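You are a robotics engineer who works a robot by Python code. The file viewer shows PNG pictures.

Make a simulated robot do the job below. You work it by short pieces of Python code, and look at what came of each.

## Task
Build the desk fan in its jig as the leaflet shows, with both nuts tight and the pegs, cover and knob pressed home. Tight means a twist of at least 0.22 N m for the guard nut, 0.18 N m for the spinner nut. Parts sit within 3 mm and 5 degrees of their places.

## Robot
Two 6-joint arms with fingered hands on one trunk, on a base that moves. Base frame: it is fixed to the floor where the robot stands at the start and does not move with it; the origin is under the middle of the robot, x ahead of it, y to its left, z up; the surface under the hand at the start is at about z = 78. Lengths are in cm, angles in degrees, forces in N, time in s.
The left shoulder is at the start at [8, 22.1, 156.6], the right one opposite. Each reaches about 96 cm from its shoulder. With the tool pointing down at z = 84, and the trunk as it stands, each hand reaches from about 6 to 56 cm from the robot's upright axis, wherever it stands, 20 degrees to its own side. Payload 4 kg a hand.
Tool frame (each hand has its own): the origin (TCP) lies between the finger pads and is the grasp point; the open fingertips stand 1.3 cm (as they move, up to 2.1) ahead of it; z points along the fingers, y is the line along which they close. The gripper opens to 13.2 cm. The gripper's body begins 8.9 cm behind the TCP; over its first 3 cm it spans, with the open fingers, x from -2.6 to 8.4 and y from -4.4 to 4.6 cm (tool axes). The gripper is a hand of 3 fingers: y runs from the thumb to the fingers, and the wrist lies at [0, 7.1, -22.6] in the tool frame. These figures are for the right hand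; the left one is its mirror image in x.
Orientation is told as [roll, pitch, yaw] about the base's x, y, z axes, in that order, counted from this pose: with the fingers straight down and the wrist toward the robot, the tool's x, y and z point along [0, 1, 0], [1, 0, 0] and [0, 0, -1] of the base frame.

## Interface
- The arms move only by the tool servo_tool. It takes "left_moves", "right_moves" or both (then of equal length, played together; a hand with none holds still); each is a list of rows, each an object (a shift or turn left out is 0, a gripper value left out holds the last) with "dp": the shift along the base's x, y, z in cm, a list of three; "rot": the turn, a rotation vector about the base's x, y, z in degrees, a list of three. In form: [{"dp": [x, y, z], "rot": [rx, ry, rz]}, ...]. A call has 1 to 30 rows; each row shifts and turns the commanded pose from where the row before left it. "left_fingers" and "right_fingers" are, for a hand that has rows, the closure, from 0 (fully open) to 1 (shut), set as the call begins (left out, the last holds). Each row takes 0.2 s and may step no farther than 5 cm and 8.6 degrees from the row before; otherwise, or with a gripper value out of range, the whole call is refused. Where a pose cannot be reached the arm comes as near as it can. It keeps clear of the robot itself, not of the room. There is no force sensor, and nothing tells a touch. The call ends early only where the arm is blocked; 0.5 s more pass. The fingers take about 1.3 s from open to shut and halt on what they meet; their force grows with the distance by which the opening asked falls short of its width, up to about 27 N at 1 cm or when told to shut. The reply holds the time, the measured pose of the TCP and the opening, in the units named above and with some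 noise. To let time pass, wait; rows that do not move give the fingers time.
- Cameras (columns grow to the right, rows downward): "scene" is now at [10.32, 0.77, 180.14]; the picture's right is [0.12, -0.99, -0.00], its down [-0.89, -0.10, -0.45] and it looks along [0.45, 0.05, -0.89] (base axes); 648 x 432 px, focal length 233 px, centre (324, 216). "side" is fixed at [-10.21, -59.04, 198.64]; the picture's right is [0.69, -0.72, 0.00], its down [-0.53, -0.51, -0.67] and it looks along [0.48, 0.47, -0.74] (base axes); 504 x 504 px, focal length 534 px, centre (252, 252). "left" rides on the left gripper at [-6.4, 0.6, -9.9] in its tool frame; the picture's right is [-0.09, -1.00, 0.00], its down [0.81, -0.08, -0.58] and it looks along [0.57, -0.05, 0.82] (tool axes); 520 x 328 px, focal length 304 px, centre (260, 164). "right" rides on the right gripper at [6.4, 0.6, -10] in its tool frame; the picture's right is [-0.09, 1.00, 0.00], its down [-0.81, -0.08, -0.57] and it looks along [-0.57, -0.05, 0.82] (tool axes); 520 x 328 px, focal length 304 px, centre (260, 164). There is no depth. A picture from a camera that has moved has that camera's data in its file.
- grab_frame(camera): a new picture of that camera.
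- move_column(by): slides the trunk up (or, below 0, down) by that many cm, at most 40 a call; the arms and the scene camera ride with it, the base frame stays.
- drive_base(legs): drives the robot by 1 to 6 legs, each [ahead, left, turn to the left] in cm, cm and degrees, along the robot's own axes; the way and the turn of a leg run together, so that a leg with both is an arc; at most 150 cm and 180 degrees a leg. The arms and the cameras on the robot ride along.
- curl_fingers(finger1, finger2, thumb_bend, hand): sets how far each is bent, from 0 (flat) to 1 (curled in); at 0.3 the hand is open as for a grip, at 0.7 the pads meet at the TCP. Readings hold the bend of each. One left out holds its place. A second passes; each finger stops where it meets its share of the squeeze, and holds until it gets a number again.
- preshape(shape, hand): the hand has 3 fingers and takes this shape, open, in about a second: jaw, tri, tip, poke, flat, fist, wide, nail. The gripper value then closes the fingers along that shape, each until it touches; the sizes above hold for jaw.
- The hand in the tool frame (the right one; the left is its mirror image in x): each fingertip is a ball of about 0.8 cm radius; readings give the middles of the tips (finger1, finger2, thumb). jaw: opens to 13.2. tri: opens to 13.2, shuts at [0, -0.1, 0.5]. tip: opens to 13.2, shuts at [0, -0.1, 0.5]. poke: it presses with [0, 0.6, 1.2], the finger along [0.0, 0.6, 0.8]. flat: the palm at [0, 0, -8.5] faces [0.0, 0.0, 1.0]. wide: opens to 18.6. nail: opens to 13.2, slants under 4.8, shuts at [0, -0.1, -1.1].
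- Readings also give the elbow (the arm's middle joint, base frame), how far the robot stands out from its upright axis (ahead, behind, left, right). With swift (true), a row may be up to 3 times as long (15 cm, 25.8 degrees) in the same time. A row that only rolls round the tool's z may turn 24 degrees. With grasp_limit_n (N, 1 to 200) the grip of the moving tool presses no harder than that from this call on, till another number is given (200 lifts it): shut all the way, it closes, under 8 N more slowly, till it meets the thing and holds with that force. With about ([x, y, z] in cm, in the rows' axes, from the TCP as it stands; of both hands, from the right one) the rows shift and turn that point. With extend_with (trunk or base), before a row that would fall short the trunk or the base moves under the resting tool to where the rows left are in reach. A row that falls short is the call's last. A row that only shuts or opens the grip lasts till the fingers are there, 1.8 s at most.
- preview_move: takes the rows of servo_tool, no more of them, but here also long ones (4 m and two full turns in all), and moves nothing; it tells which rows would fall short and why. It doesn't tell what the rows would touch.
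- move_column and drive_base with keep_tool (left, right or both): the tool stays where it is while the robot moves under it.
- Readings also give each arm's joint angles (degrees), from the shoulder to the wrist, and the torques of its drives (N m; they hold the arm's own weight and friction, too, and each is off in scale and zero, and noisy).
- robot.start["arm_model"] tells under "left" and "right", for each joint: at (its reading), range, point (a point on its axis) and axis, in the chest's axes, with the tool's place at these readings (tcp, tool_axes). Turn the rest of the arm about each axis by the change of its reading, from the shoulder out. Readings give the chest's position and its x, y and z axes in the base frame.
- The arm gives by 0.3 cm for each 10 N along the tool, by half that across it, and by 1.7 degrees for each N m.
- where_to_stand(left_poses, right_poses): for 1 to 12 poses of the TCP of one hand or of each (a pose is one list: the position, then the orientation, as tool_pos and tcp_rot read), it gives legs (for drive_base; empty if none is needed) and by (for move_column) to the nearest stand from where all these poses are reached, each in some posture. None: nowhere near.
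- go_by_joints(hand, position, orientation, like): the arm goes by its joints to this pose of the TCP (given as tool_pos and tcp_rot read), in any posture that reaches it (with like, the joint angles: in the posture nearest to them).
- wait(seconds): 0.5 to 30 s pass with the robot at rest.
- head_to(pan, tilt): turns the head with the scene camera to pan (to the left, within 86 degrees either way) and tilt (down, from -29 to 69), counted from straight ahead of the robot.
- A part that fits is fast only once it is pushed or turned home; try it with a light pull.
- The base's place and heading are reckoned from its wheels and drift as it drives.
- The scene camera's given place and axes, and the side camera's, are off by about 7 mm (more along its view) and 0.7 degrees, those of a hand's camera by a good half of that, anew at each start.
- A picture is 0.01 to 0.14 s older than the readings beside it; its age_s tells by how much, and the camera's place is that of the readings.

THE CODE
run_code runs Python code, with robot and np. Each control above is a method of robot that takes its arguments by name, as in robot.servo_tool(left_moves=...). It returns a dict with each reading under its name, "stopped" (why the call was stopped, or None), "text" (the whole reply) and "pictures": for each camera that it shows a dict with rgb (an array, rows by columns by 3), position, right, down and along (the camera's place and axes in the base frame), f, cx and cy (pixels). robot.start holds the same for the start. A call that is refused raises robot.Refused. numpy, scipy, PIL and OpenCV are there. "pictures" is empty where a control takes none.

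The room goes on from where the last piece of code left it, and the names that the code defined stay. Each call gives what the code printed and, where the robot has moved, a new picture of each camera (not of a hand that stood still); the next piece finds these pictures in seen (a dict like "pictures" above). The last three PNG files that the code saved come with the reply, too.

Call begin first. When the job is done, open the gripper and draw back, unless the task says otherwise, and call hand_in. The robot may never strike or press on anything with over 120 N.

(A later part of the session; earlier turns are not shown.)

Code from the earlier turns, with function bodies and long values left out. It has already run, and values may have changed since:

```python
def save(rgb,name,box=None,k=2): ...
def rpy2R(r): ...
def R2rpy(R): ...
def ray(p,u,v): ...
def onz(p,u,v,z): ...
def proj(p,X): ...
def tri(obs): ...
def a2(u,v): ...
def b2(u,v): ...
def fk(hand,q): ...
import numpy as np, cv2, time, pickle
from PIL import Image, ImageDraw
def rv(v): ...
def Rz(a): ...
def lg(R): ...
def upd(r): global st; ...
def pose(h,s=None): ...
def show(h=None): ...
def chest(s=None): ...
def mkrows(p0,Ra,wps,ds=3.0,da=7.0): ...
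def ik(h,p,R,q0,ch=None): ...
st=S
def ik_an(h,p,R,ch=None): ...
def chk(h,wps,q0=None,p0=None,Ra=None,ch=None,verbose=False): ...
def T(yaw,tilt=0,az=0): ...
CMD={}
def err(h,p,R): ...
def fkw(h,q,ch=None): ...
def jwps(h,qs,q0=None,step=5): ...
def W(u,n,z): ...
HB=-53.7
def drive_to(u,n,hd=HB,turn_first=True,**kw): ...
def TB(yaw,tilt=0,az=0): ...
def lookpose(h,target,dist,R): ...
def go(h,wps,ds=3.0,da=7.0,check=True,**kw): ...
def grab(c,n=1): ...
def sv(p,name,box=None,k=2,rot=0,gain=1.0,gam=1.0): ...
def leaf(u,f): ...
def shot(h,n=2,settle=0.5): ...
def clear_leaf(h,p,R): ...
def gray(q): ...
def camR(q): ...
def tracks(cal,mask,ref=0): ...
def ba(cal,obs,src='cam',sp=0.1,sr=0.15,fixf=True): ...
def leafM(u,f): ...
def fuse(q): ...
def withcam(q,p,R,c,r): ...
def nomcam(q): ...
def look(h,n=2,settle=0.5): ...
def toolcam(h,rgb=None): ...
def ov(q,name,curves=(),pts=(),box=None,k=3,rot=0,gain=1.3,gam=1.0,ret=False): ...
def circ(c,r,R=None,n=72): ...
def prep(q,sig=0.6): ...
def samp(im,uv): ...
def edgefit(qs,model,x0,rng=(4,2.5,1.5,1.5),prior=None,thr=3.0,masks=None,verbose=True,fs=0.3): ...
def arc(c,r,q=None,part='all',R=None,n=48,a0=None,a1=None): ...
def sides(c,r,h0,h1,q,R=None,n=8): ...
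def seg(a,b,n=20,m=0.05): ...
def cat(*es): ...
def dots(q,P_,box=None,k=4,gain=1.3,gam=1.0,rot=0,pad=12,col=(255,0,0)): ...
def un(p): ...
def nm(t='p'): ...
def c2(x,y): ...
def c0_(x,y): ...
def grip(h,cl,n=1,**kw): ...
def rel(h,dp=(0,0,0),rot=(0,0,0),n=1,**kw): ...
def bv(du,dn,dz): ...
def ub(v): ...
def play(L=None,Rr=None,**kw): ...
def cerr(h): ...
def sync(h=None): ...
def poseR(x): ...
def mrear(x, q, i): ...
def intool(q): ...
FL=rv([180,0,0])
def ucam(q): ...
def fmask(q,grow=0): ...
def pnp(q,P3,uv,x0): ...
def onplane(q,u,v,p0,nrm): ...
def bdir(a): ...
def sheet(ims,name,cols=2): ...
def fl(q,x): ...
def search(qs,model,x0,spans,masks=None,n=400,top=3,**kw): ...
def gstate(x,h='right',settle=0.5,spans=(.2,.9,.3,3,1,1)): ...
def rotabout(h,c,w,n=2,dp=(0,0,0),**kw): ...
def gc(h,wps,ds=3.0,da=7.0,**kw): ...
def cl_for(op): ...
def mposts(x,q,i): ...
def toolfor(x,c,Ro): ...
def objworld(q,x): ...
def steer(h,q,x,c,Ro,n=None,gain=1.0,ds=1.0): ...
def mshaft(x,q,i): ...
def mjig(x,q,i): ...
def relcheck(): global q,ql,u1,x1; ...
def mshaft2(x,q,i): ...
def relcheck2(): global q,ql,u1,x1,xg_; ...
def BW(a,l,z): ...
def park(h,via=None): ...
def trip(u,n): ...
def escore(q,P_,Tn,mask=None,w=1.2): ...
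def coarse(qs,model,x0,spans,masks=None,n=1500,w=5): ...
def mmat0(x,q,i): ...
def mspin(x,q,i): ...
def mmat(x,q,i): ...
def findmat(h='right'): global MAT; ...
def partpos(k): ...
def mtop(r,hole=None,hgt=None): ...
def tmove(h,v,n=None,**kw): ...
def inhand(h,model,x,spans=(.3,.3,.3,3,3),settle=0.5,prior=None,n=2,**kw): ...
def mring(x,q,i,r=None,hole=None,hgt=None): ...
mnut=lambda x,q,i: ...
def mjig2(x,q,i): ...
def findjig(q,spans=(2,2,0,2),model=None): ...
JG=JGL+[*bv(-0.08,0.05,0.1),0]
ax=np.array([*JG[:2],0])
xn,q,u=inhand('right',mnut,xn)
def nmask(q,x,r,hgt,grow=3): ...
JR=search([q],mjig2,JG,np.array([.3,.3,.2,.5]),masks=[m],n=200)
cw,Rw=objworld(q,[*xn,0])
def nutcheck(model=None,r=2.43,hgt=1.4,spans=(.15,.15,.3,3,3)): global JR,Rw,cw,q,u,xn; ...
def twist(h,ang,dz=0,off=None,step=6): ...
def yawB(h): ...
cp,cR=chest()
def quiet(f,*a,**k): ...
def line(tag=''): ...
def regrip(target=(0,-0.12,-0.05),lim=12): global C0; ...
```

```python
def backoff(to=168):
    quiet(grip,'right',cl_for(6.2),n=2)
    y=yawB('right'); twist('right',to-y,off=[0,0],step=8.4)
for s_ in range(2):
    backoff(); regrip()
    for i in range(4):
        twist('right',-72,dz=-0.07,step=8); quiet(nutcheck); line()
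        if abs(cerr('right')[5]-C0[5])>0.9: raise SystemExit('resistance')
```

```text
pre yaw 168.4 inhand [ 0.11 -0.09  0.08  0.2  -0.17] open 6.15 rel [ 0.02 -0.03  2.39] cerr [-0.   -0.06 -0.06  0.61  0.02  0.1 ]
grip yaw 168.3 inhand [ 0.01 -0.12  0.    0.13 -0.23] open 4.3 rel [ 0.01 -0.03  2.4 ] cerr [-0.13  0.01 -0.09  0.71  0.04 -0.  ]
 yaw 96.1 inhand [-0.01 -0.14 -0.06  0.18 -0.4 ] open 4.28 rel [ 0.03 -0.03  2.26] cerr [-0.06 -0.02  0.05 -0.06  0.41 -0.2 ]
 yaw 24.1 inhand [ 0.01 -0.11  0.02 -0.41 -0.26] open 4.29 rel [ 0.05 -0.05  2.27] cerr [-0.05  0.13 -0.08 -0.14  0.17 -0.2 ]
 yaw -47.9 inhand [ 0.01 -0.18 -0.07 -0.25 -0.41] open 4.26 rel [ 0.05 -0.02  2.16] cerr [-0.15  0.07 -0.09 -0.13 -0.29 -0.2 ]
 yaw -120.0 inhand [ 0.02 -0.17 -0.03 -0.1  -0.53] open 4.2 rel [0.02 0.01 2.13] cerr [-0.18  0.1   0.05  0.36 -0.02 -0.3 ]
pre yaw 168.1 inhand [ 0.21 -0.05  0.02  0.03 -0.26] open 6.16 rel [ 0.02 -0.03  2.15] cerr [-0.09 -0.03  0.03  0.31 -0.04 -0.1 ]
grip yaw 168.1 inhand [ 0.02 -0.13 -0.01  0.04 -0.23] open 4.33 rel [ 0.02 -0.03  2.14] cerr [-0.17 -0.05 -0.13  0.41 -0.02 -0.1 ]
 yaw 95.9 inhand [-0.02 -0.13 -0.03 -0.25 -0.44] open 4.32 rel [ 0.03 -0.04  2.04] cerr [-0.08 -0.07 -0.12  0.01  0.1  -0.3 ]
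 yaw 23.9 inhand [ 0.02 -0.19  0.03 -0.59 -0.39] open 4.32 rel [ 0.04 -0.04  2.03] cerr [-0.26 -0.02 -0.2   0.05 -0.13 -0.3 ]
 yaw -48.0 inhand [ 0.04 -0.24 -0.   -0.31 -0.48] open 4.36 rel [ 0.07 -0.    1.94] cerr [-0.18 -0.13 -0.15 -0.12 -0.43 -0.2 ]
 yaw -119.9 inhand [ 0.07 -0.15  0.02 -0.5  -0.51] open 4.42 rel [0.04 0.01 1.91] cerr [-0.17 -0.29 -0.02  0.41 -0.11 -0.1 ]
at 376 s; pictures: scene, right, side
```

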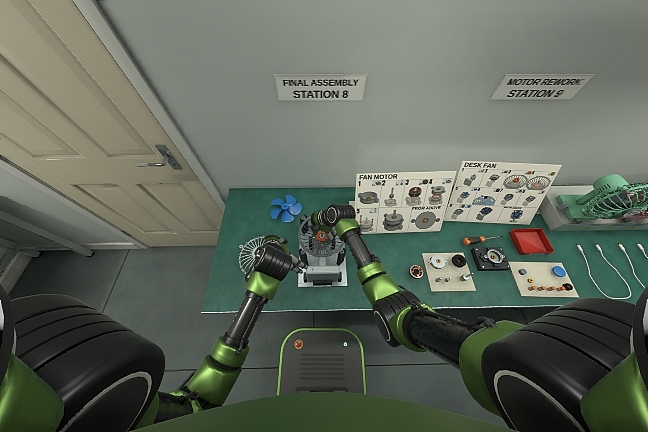

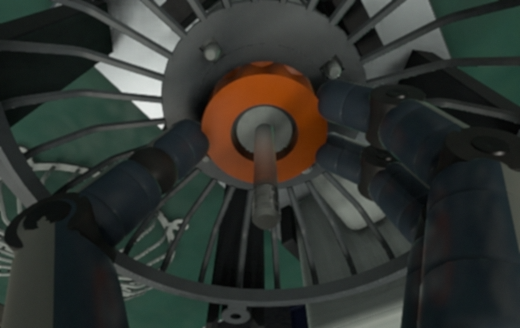

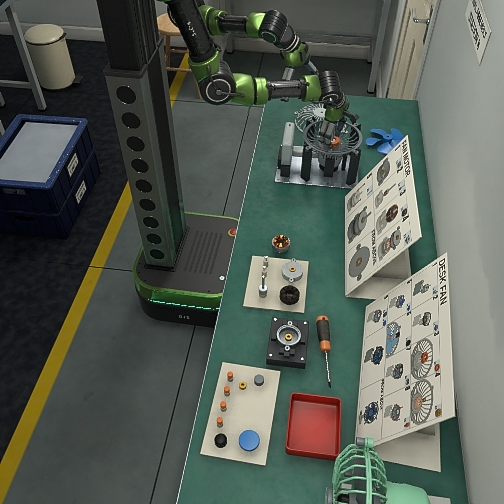

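```python
backoff(); regrip(target=(0,-0.12,-0.1))
for i in range(4):
    twist('right',-72,dz=-0.06,step=8); quiet(nutcheck); line()
    if abs(cerr('right')[5]-C0[5])>0.9: raise SystemExit('resistance')
ql=look('left',4,0); JL=findjig(ql,spans=(.3,.3,0,.5))
cs=[]
for a in (0,90,180,270):
    c=JL[:3]+Rz(JL[3]+a)@[3.38,0,0]; cs+=[circ(c+[0,0,0.2],0.25),circ(c+[0,0,0.45],0.25)]
cs2=[circ(JL[:3]+[0,0,1.67],2.42),circ(JL[:3]+[0,0,0.3],2.42)]
c=proj(ql,JL[:3]); box=(c[0]-55,c[1]-40,c[0]+55,c[1]+45)
sheet([ov(ql,'',cs+cs2,box=box,k=7,gain=1.3,ret=True),ov(ql,'',box=box,k=7,gain=1.3,ret=True)],nm(),2)
```

```text
pre yaw 167.9 inhand [ 0.25 -0.06  0.1  -0.02 -0.48] open 6.15 rel [ 0.02 -0.03  1.91] cerr [-0.16 -0.17 -0.19  0.47  0.2  -0.1 ]
grip yaw 167.8 inhand [ 0.06 -0.03 -0.06  0.   -0.44] open 4.3 rel [ 0.03 -0.03  1.91] cerr [-0.07 -0.17 -0.24  0.57  0.22 -0.2 ]
 yaw 95.9 inhand [ 0.05 -0.07 -0.1  -0.04 -0.4 ] open 4.24 rel [ 0.02 -0.03  1.8 ] cerr [-0.06 -0.25 -0.22 -0.05  0.51 -0.1 ]
 yaw 23.9 inhand [ 0.07 -0.06 -0.06 -0.21 -0.31] open 4.24 rel [ 0.05 -0.04  1.79] cerr [ 0.07 -0.08 -0.24 -0.32  0.25 -0.1 ]
 yaw -48.2 inhand [ 0.06 -0.08 -0.1  -0.8  -0.37] open 4.27 rel [0.07 0.   1.72] cerr [-0.09 -0.17 -0.26 -0.06 -0.22 -0.2 ]
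 yaw -120.0 inhand [ 0.06 -0.08 -0.07 -0.22  0.07] open 4.24 rel [0.03 0.01 1.66] cerr [-0.03 -0.15 -0.19  0.06 -0.31 -0.  ]
n [280] mad 0.24 jig [110.61  43.66  88.55] 1.18
at 401 s; pictures: scene, side, p044.png
```

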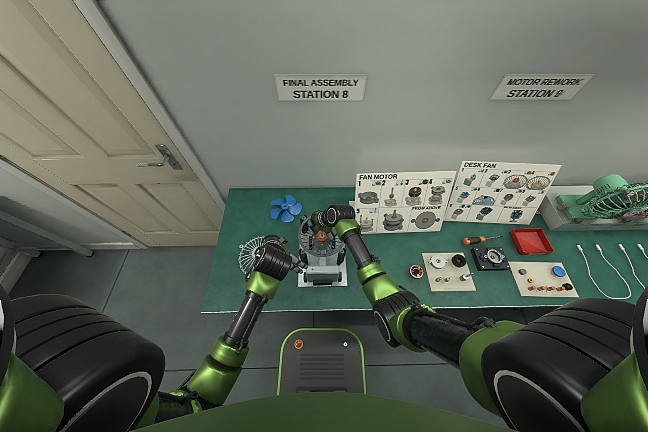

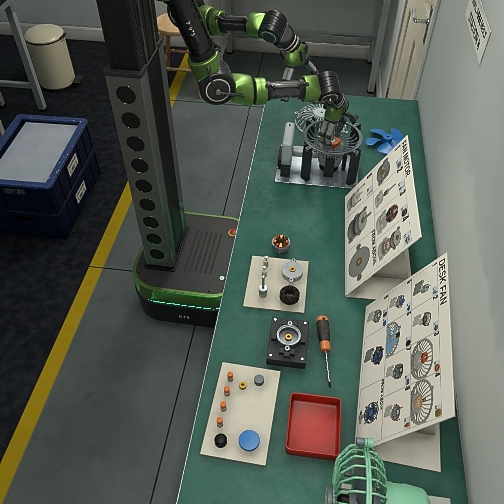

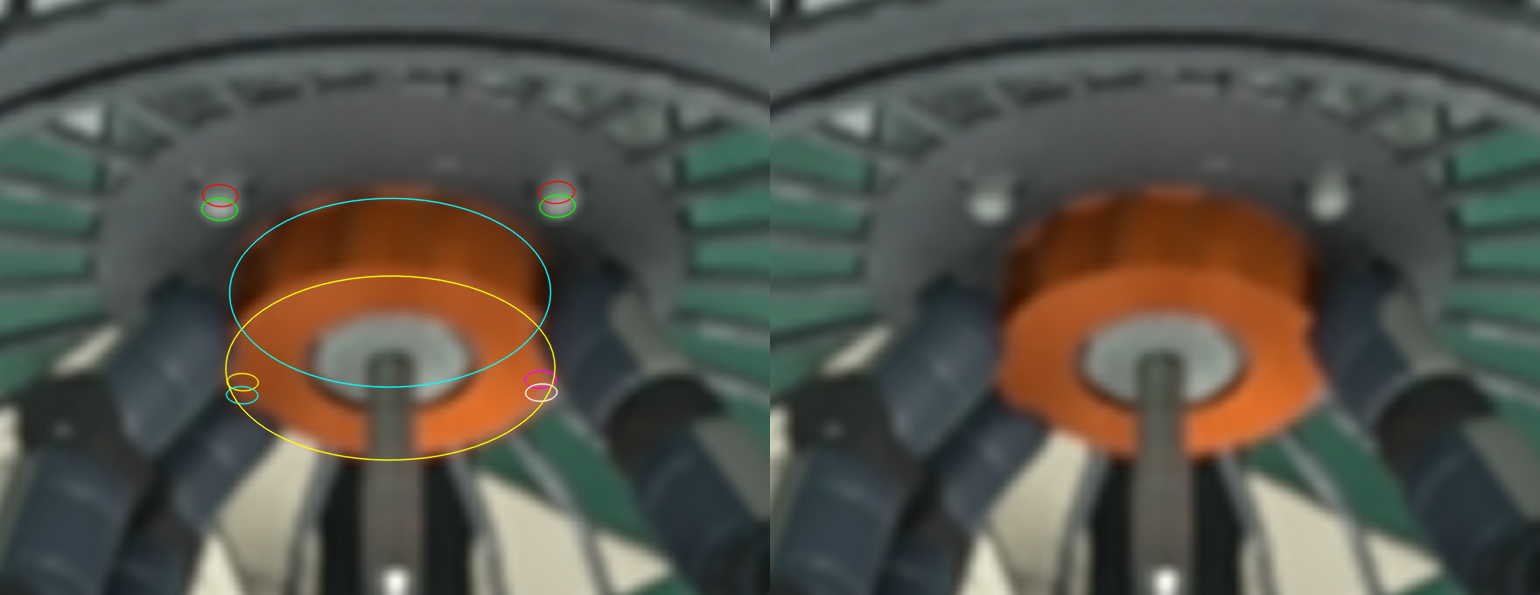

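```python
def mnutL(x,q,i):
    c=np.array([JL[0]+x[4],JL[1]+x[5],JL[2]+x[0]])
    return cat(arc(c,x[2],q,'near',n=60),arc(c,x[2],q,'far',n=60),arc(c,x[3],n=40),arc([c[0],c[1],JL[2]+x[1]],x[2],q,'near',n=60),sides(c,x[2],-1.2,-0.6,q))
xL=edgefit([ql],mnutL,[1.55,0.13,2.45,1.3,0,0],rng=(2.5,1.5,1.5),prior=[1,1,.2,.2,.05,.05]); print(np.round(xL,3).tolist())
print(q['tips'])
Image.fromarray(dots(ql,mnutL(xL,ql,0)[0],k=8,box=box)).save(nm())
```

```text
n [125] mad 0.28 [1.492, 0.226, 2.434, 1.088, 0.025, -0.003]
[[ 1.19  2.8   0.44]
 [-1.18  2.78  0.48]
 [-0.09 -2.99  0.43]]
at 401 s; pictures: p045.png
```

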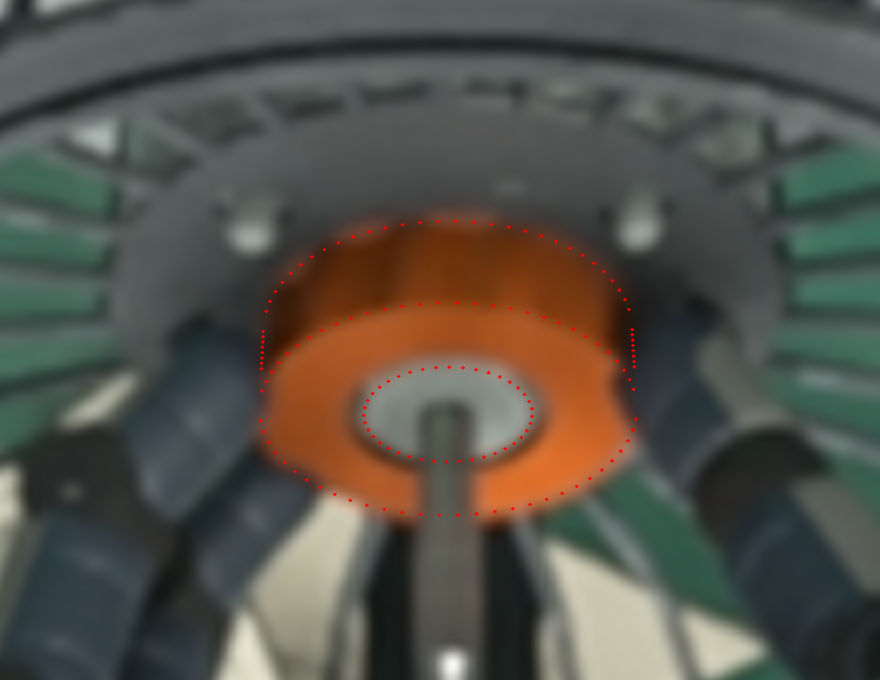

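```python
backoff(); regrip(target=(0,-0.12,-0.08))
hist=[]
def crops():
    ql=look('left',2,0); a=ov(ql,'',box=(c[0]-32,c[1]-22,c[0]+32,c[1]+30),k=4,gain=1.7,ret=True); b=ov(q,'',box=(195,55,335,125),k=256/140,gain=2.0,ret=True)
    return np.vstack([a[:,:255],b[:,:255]])
for i in range(14):
    twist('right',-20,dz=-0.008,step=5); quiet(nutcheck); line(); print('      tips',q['tips'].ravel(),'J7',st['right_joint torques'][6]); hist.append(crops())
    if cerr('right')[5]>0.3: break
sheet(hist[-6:],nm(),6)
```

```text
pre yaw 168.1 inhand [-0.    0.03  0.02 -0.25 -0.23] open 6.1 rel [ 0.03 -0.02  1.66] cerr [-0.14 -0.12 -0.35  0.17  0.14  0.1 ]
grip yaw 168.0 inhand [ 0.04 -0.16 -0.02  0.26 -0.31] open 4.66 rel [ 0.03 -0.02  1.67] cerr [-0.21 -0.13 -0.32  0.49  0.1   0.  ]
 yaw 148.0 inhand [ 0.05 -0.25  0.02  0.27 -0.35] open 4.4 rel [ 0.   -0.01  1.66] cerr [-0.26  0.08 -0.44  0.51  0.32  0.  ]
      tips [ 1.18  3.09  0.45 -1.15  2.94  0.44 -0.01 -2.97  0.34] J7 0.02
 yaw 127.9 inhand [ 0.06 -0.24 -0.02  0.09  0.19] open 4.4 rel [ 0.   -0.03  1.65] cerr [-0.18 -0.07 -0.45  0.48  0.13 -0.1 ]
      tips [ 1.18  3.09  0.45 -1.15  2.94  0.44 -0.01 -2.97  0.34] J7 0.16
 yaw 108.1 inhand [ 0.05 -0.25 -0.07 -0.04 -0.27] open 4.41 rel [ 0.02 -0.    1.56] cerr [-0.17 -0.01 -0.36  0.15  0.48  0.1 ]
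      tips [ 1.18  3.09  0.45 -1.15  2.94  0.44 -0.01 -2.97  0.34] J7 0.12
 yaw 87.7 inhand [ 0.18 -0.26 -0.12 -0.06 -0.22] open 4.41 rel [ 0.01 -0.01  1.57] cerr [-0.2   0.08 -0.31 -0.11  0.2  -0.3 ]
      tips [ 1.18  3.09  0.45 -1.15  2.94  0.44  0.03 -2.76  0.32] J7 0.09
 yaw 67.9 inhand [ 0.16 -0.25 -0.06  0.03 -0.27] open 4.41 rel [ 0.01 -0.02  1.57] cerr [-0.09  0.03 -0.43 -0.24  0.33 -0.1 ]
      tips [ 1.18  3.09  0.45 -1.15  2.94  0.44  0.03 -2.76  0.32] J7 -0.17
 yaw 48.1 inhand [ 0.18 -0.26 -0.05 -0.47  0.07] open 4.41 rel [ 0.03 -0.03  1.57] cerr [-0.2   0.03 -0.37 -0.13  0.29  0.1 ]
      tips [ 1.18  3.09  0.45 -1.15  2.94  0.44  0.03 -2.76  0.32] J7 -0.07
 yaw 28.2 inhand [ 0.18 -0.32 -0.14 -0.27  0.03] open 4.22 rel [ 0.02 -0.02  1.53] cerr [-0.01 -0.05 -0.32 -0.49  0.15  0.2 ]
      tips [ 1.23  3.12  0.48 -1.24  3.02  0.53 -0.02 -2.8   0.35] J7 0.04
 yaw 8.3 inhand [ 0.28 -0.32 -0.16 -0.15 -0.26] open 4.18 rel [ 0.02 -0.01  1.52] cerr [-0.21  0.15 -0.15 -0.34 -0.25  0.3 ]
      tips [ 1.23  3.12  0.48 -1.17  3.04  0.56  0.01 -2.67  0.4 ] J7 0.05
at 428 s; pictures: scene, right, side, p046.png
```

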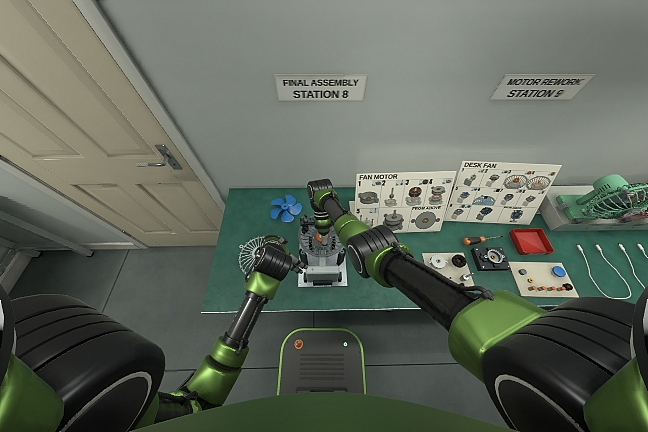

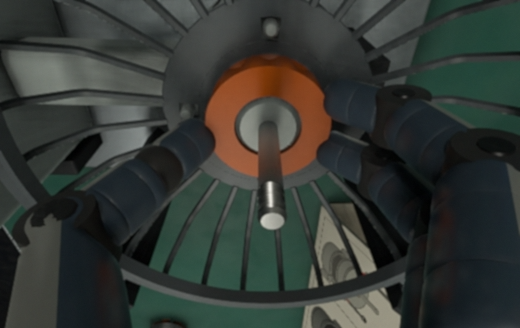

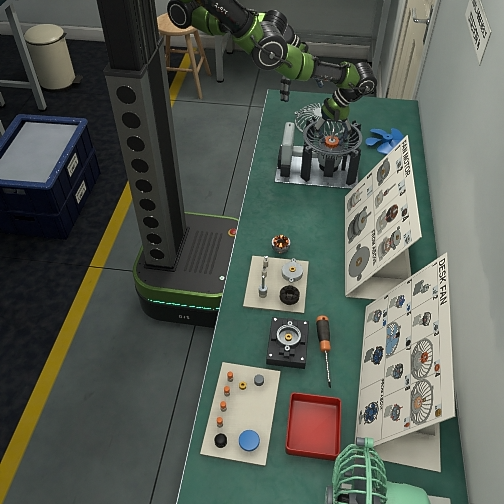

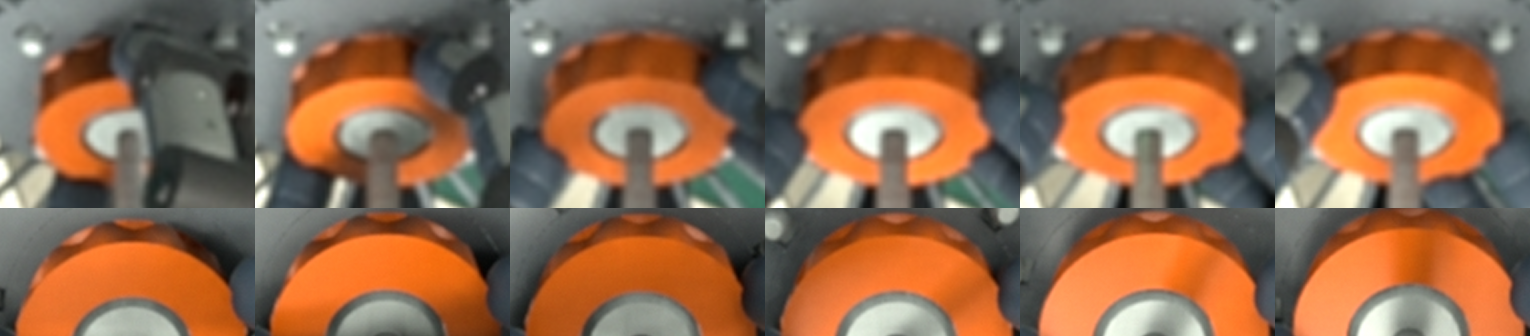

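```python
backoff(150); regrip(target=(0,-0.12,-0.12),lim=14)
hist=[]; print(C0)
for i in range(10):
    twist('right',-12,dz=-0.003,off=[0,-0.12],step=4); quiet(nutcheck); line(); print('      tips',q['tips'].ravel(),'J7',st['right_joint torques'][6]); hist.append(crops())
    if cerr('right')[5]-C0[5]>0.55: break
sheet(hist[-6:],nm(),6)
```

```text
pre yaw 149.7 inhand [-0.31  0.23 -0.21 -0.43 -0.02] open 6.17 rel [ 0.01 -0.01  1.55] cerr [-0.33 -0.02 -0.17  0.14 -0.04 -0.3 ]
grip yaw 149.7 inhand [ 0.05 -0.16 -0.07  0.04 -0.  ] open 4.35 rel [ 0.01 -0.    1.54] cerr [ 0.01  0.   -0.33  0.48  0.16 -0.3 ]
[-0.02 -0.04 -0.28  0.14 -0.04 -0.3 ]
 yaw 138.0 inhand [ 0.02 -0.17 -0.09  0.13  0.17] open 4.25 rel [ 0.01 -0.01  1.5 ] cerr [-0.02 -0.02 -0.28  0.3   0.27  0.  ]
      tips [ 1.19  2.88  0.46 -1.22  2.94  0.52  0.03 -2.99  0.46] J7 0.23
 yaw 126.2 inhand [ 0.02 -0.16 -0.09  0.07  0.2 ] open 4.25 rel [-0.01 -0.03  1.52] cerr [-0.02  0.   -0.31  0.32  0.26  0.2 ]
      tips [ 1.19  2.88  0.46 -1.22  2.94  0.52  0.03 -2.99  0.46] J7 0.25
 yaw 114.0 inhand [-0.19 -0.13 -0.22 -0.63  0.16] open 4.21 rel [ 0.02 -0.02  1.48] cerr [-0.35 -0.08 -0.17  0.26  0.1  -0.  ]
      tips [ 1.17  2.84  0.55 -1.22  2.94  0.52 -0.04 -2.95  0.39] J7 0.46
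 yaw 102.0 inhand [-0.17 -0.13 -0.26 -0.81  0.17] open 4.2 rel [ 0.02 -0.06  1.47] cerr [-0.32 -0.05 -0.17  0.17 -0.14 -0.  ]
      tips [ 1.17  2.84  0.55 -1.28  3.01  0.48 -0.07 -2.94  0.34] J7 0.37
 yaw 90.3 inhand [-0.18 -0.14 -0.26 -0.55  0.38] open 4.22 rel [ 0.04 -0.06  1.48] cerr [-0.29 -0.06 -0.17  0.2  -0.3   0.3 ]
      tips [ 1.17  2.84  0.55 -1.28  3.01  0.48 -0.03 -2.93  0.43] J7 0.24
at 446 s; pictures: scene, right, side, p047.png
```

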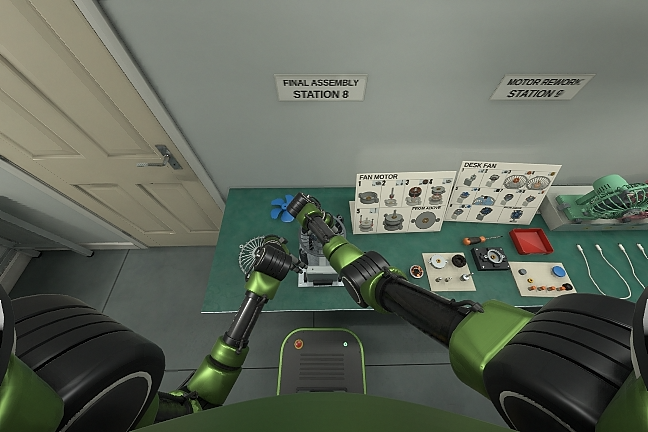

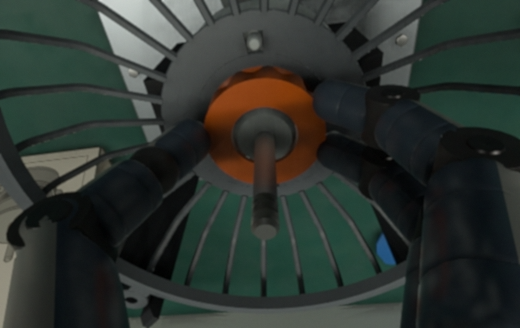

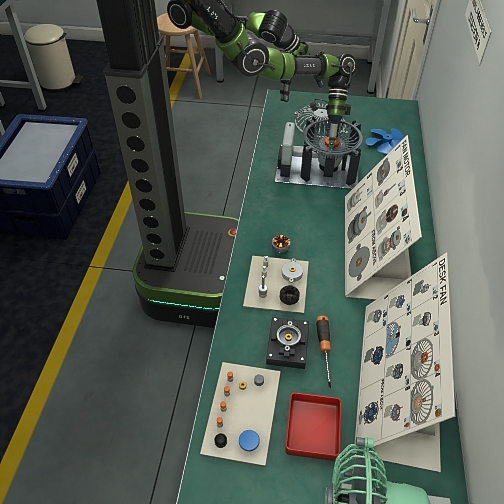

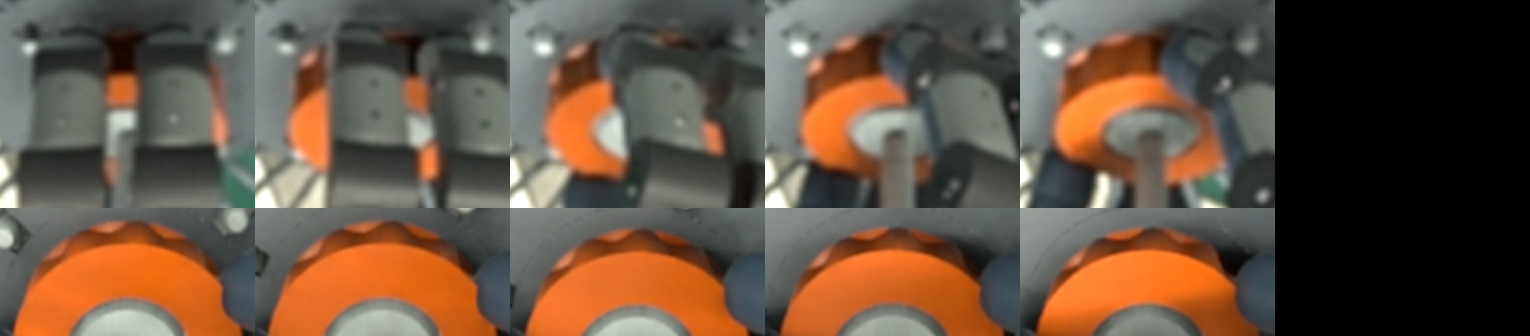

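```python
def unroll(u,x,r=2.42,h=(0.15,1.3),a=(-55,55)):
    R=rv([x[3],x[4],0]); A=np.radians(np.arange(a[0],a[1]+.1,0.5)); H=np.linspace(*h,24)
    P_=np.stack([r*np.cos(A)[None]*np.ones((24,1)),r*np.sin(A)[None]*np.ones((24,1)),-H[:,None]*np.ones_like(A)[None]],-1)@R.T+x[:3]
    return samp(np.asarray(u['rgb'],np.float32),proj(u,P_))
strips=[unroll(u,xn)]
for i in range(7):
    twist('right',-12,dz=-0.003,off=[0,-0.12],step=4); quiet(nutcheck); line(); print('      tips',q['tips'].ravel(),'J7',st['right_joint torques'][6]); hist.append(crops()); strips.append(unroll(u,xn))
    if cerr('right')[5]-C0[5]>1.0: break
def showstrips(strips,name):
    im=np.vstack([np.pad(np.clip(s*150/s[...,0].mean(),0,255),((0,2),(0,0),(0,0))) for s in strips]); return cv2.resize(im.astype(np.uint8),None,fx=3,fy=2,interpolation=cv2.INTER_CUBIC)
sheet([np.hstack(hist[-6:]),showstrips(strips,'')],nm(),1)
```

```text
yaw 78.2 inhand [-0.18 -0.16 -0.19 -0.14  0.8 ] open 4.24 rel [0.01 0.02 1.45] cerr [-0.12 -0.05 -0.23  0.47  0.2   0.2 ]
      tips [ 1.17  2.84  0.55 -1.28  3.01  0.48 -0.03 -2.93  0.43] J7 0.45
 yaw 66.8 inhand [-0.26 -0.16 -0.2  -0.16  0.65] open 4.21 rel [ 0.07 -0.04  1.48] cerr [ 0.01 -0.24 -0.11  0.13 -0.05  0.8 ]
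      tips [ 1.17  2.77  0.46 -1.28  3.01  0.48 -0.03 -2.93  0.43] J7 0.61
at 449 s; pictures: scene, right, side, p048.png
```

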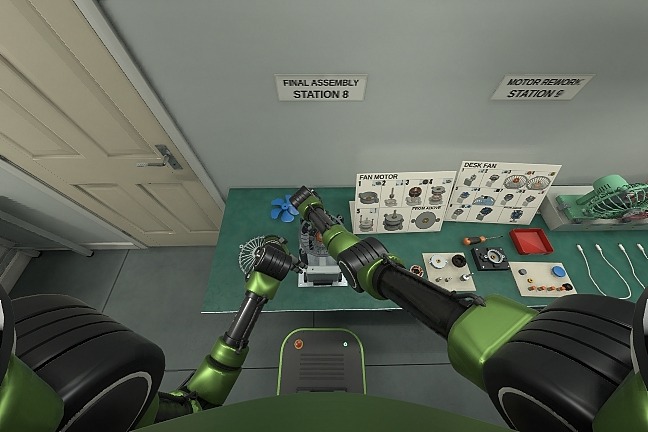

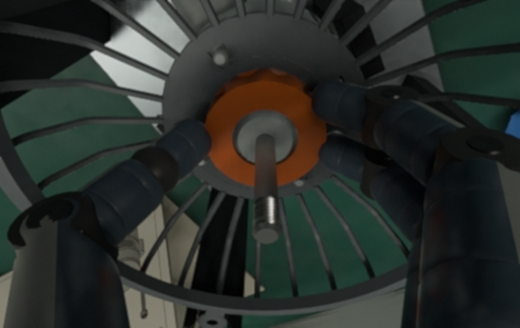

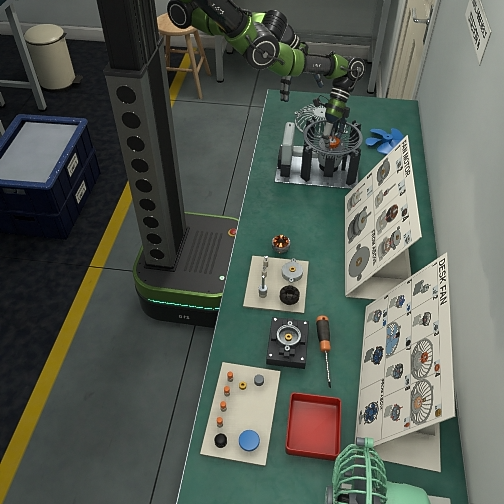

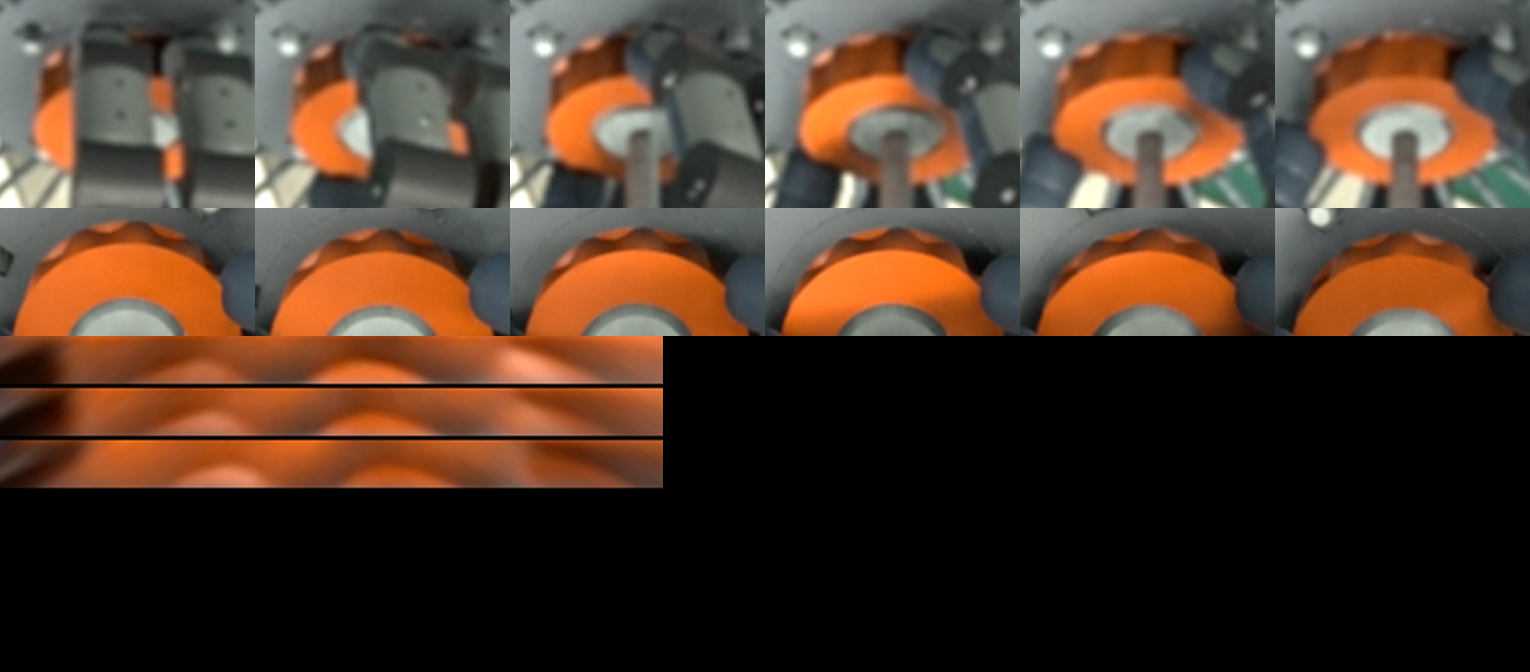

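```python
quiet(grip,'right',cl_for(6.2),n=2)
twist('right',56-yawB('right'),off=[0,0],step=5)
def jigyaw():
    """hand yaw against the jig, from the picture"""
    return (R2rpy(q['tR'])[2]-JR[3])%360
regrip(target=(0,-0.12,-0.02),lim=14)
def tq_line(tag):
    print(tag,'cmd yaw',round((R2rpy(CMD['right'][1])[2]-HB)%360,2),'lag',round(cerr('right')[5],2),'vis lag',round((jigyaw()-(R2rpy(CMD['right'][1])[2]-JG[3]))%360 if False else (R2rpy(q['tR'])[2]-JR[3]+JG[3]-R2rpy(CMD['right'][1])[2]),2),'inhand',xn[:3],'rel z',round(cw[2]-JR[2],2),'tq',st['right_joint torques'],'tips x',q['tips'][:,0])
tq_line('start'); strips=[unroll(u,xn)]; hist=[crops()]
for i in range(5):
    twist('right',-3.5,off=[0,-0.12],step=2); quiet(nutcheck); tq_line(i); hist.append(crops()); strips.append(unroll(u,xn))
    if cerr('right')[5]-C0[5]>1.3: break
sheet([np.hstack(hist[-6:]),showstrips(strips,'')],nm(),1)
```

```text
pre yaw 55.8 inhand [-0.05 -0.19 -0.22 -0.38  0.37] open 6.22 rel [ 0.08 -0.05  1.51] cerr [-0.2  -0.05 -0.24  0.14 -0.03 -0.  ]
grip yaw 55.9 inhand [-0.05 -0.14  0.05 -0.36  0.63] open 4.25 rel [ 0.05 -0.05  1.46] cerr [-0.14 -0.13 -0.28 -0.06  0.08  0.1 ]
start cmd yaw 55.8 lag 0.1 vis lag -0.31 inhand [-0.05 -0.14  0.05] rel z 1.46 tq [-0.55, 19.69, 0.06, 7.25, 0.01, -0.48, 0.15] tips x [ 1.21 -1.25 -0.01]
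0 cmd yaw 52.3 lag 0.4 vis lag 0.43 inhand [-0.02 -0.14  0.06] rel z 1.44 tq [-0.02, 19.3, -0.25, 7.37, -0.02, -0.48, 0.36] tips x [ 1.21 -1.25 -0.01]
1 cmd yaw 48.8 lag 0.4 vis lag 0.53 inhand [ 0.06 -0.13  0.08] rel z 1.45 tq [-1.38, 19.83, 0.13, 7.62, 0.95, -0.05, 0.18] tips x [ 1.21 -1.25 -0.01]
2 cmd yaw 45.3 lag 0.7 vis lag 0.74 inhand [ 0.09 -0.14  0.07] rel z 1.45 tq [-0.98, 19.14, -0.02, 6.81, 0.8, -0.57, 0.25] tips x [ 1.21 -1.25 -0.01]
3 cmd yaw 41.8 lag 0.7 vis lag 0.91 inhand [ 0.14 -0.14  0.07] rel z 1.45 tq [-1.16, 20.32, 0.05, 7.43, 0.84, -0.26, 0.29] tips x [ 1.21 -1.25 -0.01]
4 cmd yaw 38.3 lag 0.5 vis lag 0.57 inhand [-0.01 -0.1   0.07] rel z 1.44 tq [0.98, 21.51, 0.05, 8.01, -0.17, 0.22, 0.56] tips x [ 1.19 -1.25 -0.01]
at 462 s; pictures: scene, right, side, p049.png
```

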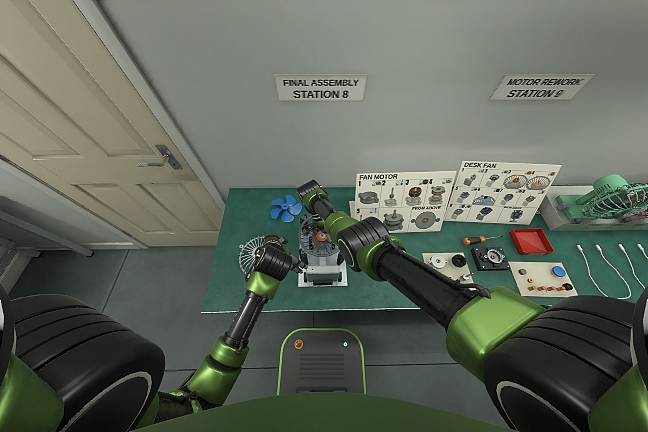

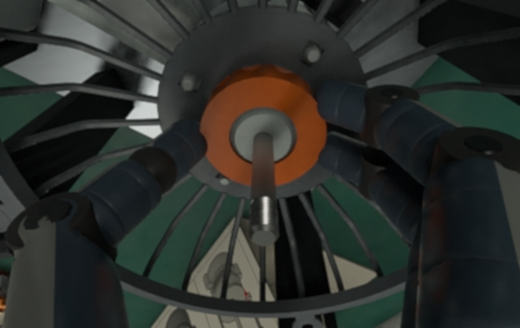

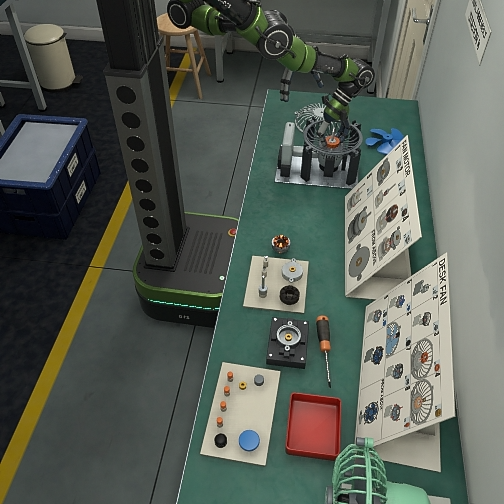

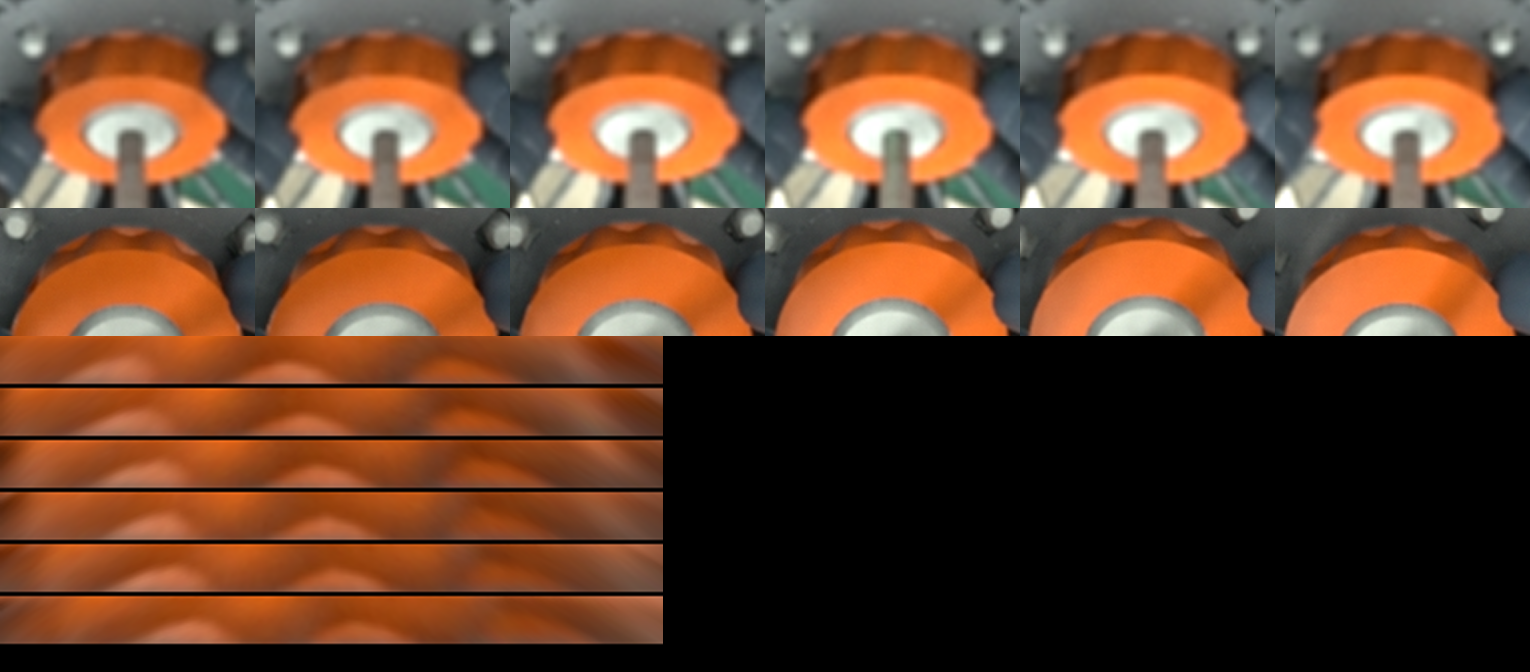

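```python
def tqavg(h,n=10):
    A=[];Y=[]
    for i in range(n):
        upd(robot.wait(seconds=0.5)); A.append(st[h+'_joint torques']); Y.append(cerr(h))
    return np.mean(A,0),np.std(A,0)/np.sqrt(n),np.mean(Y,0)
def jac(h,c):
    q_=np.array(st[h+'_joint angles'],float); p0,R0_,_=fkw(h,q_); l=R0_.T@(np.asarray(c)-pose(h)[0]); J=[]
    for i in (0,1,3,4,5,6):
        d=q_.copy(); d[i]+=0.01; p1,R1,_=fkw(h,d); k=np.radians(0.01)
        J.append(np.r_[((p1+R1@l)-(p0+R0_@l))/100/k,np.radians(lg(R1@R0_.T))/k])
    return np.array(J)
def wrench(h,dt,c):
    J=jac(h,c); return np.linalg.solve(J,dt[[0,1,3,4,5,6]]),np.linalg.inv(J)
tA,sA,yA=tqavg('right'); print(tA,sA,yA)
quiet(grip,'right',cl_for(6.2),n=2)
tB,sB,yB=tqavg('right'); print(tB,sB,yB)
w,Ji=wrench('right',tA-tB,cw); print('wrench on nut',w,'sd',np.sqrt((Ji**2)@(sA**2+sB**2)[[0,1,3,4,5,6]]),'Tz row',Ji[5])
```

```text
[ 0.9  21.34  0.05  7.96 -0.23  0.24  0.56] [0.03 0.03 0.03 0.03 0.   0.01 0.01] [-0.13  0.03 -0.35  0.01  0.17  0.5 ]
[-0.19 19.35 -0.01  6.81  0.03 -0.58  0.11] [0.03 0.04 0.02 0.04 0.01 0.   0.  ] [-0.24  0.11 -0.22 -0.08  0.06 -0.1 ]
wrench on nut [ 4.19 -3.83 -2.06  0.21  0.46 -0.34] sd [0.95 0.47 0.75 0.12 0.26 0.02] Tz row [-0.12 -0.11  0.22 -0.59 -0.   -0.85]
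at 473 s; pictures: scene, right, side
```

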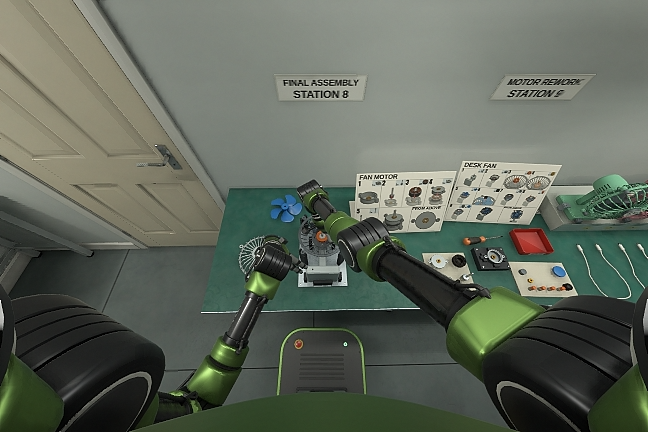

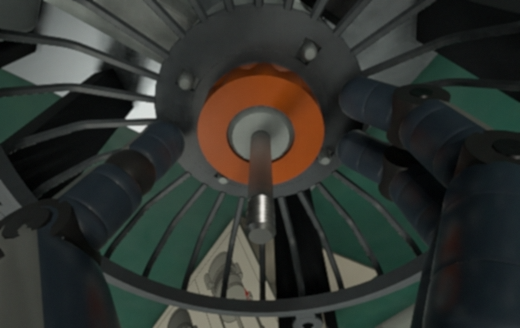

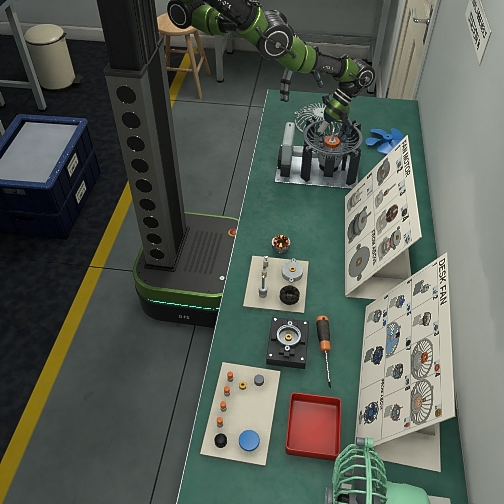

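```python
twist('right',55-yawB('right'),off=[0,0],step=5)
regrip(target=(0,-0.12,-0.03),lim=19)
strips=[unroll(u,xn)]; hist=[crops()]
for i in range(4):
    twist('right',-3.5,off=[0,-0.12],step=2); quiet(nutcheck); print('lag',round(cerr('right')[5],2),xn[:3],round(cw[2]-JR[2],2)); hist.append(crops()); strips.append(unroll(u,xn))
    if cerr('right')[5]-C0[5]>1.3: break
tA,sA,yA=tqavg('right',6)
quiet(grip,'right',cl_for(6.2),n=2)
tB,sB,yB=tqavg('right',6)
w,Ji=wrench('right',tA-tB,cw); print('wrench on nut',w,'lag',yA[5]-yB[5])
sheet([np.hstack(hist[-6:]),showstrips(strips,'')],nm(),1)
```

```text
pre yaw 55.1 inhand [ 0.   -0.2   0.   -0.34  0.1 ] open 6.16 rel [ 0.09 -0.05  1.52] cerr [-0.33 -0.14 -0.15  0.08  0.06 -0.  ]
grip yaw 55.1 inhand [ 0.03 -0.09 -0.   -0.23  0.52] open 4.2 rel [ 0.06 -0.04  1.48] cerr [-0.28 -0.1  -0.36  0.02  0.14 -0.  ]
lag 0.8 [ 0.02 -0.11 -0.  ] 1.44
lag 0.7 [ 0.08 -0.11  0.01] 1.44
lag 0.8 [ 0.1  -0.13  0.01] 1.45
lag 1.1 [ 0.05 -0.15 -0.02] 1.43
wrench on nut [ 1.41  4.79  0.47  0.16  0.58 -0.63] lag 0.9502567232682175
at 491 s; pictures: scene, right, side, p050.png
```

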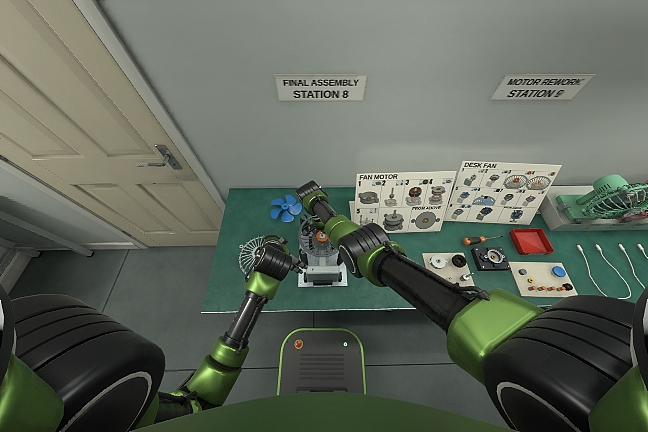

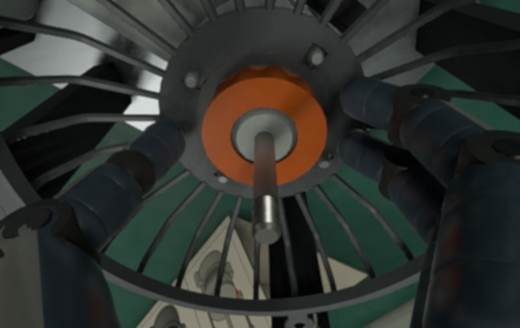

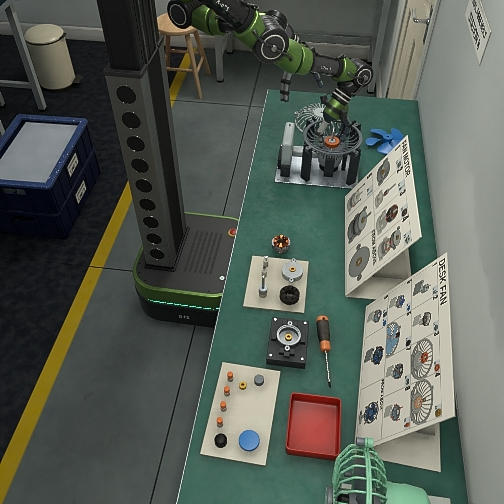

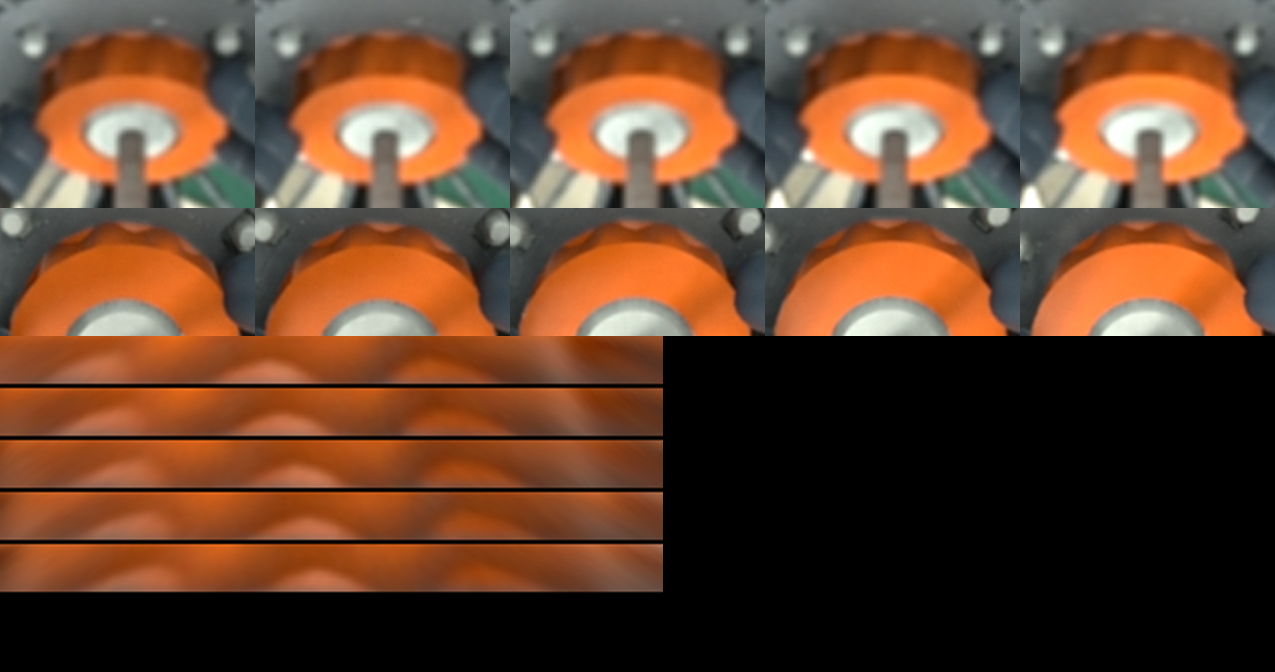

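```python
rel('right',[0,0,0.5]); twist('right',100-yawB('right'),dz=1.5,off=[0,0],step=8)
rel('right',[0,0,7.5],n=4)
grip('right',0.0,n=3)
park('right',[(W(100,37,105),TB(115,10))]); park('left')
trip(34,-12)
q=findmat(); c=partpos('spacer'); R=TB(89.5); print(un(c))
grip('right',cl_for(3.0))
gc('right',[(np.array([*c[:2],84.0])-R[:,1]*0.25,R)])
msp=mtop(0.885,0.39)
xn,q,u=inhand('right',msp,[0,-0.25,-4.1],prior=[1,1,.15])
Image.fromarray(dots(u,msp(xn,u,0)[0],k=3,box=(60,0,460,260),gain=1.5)).save(nm())
```

```text
grip 0.0 open 13.14 [[1.21, 7.38, 0.52], [-1.21, 7.38, 0.56], [-0.01, -7.51, 0.37]] [0.3, 0.3, 0.28]
base u,n [ 33.42 -12.76] -53.8
n [282] mad 0.18 mat [15.31 29.55 78.94] 35.31
[21.4  28.64 79.87]
grip 0.773 open 3.0 [[1.17, 2.27, 0.45], [-1.16, 2.17, 0.55], [0.03, -2.28, 0.39]] [0.61, 0.61, 0.61]
n [100] mad 0.17 inhand [-0.07 -0.42 -4.34] open 3.12 cerr [-0.09  0.03 -0.09  0.   -0.2  -0.1 ]
at 513 s; pictures: scene, right, left, side, p051.png
```

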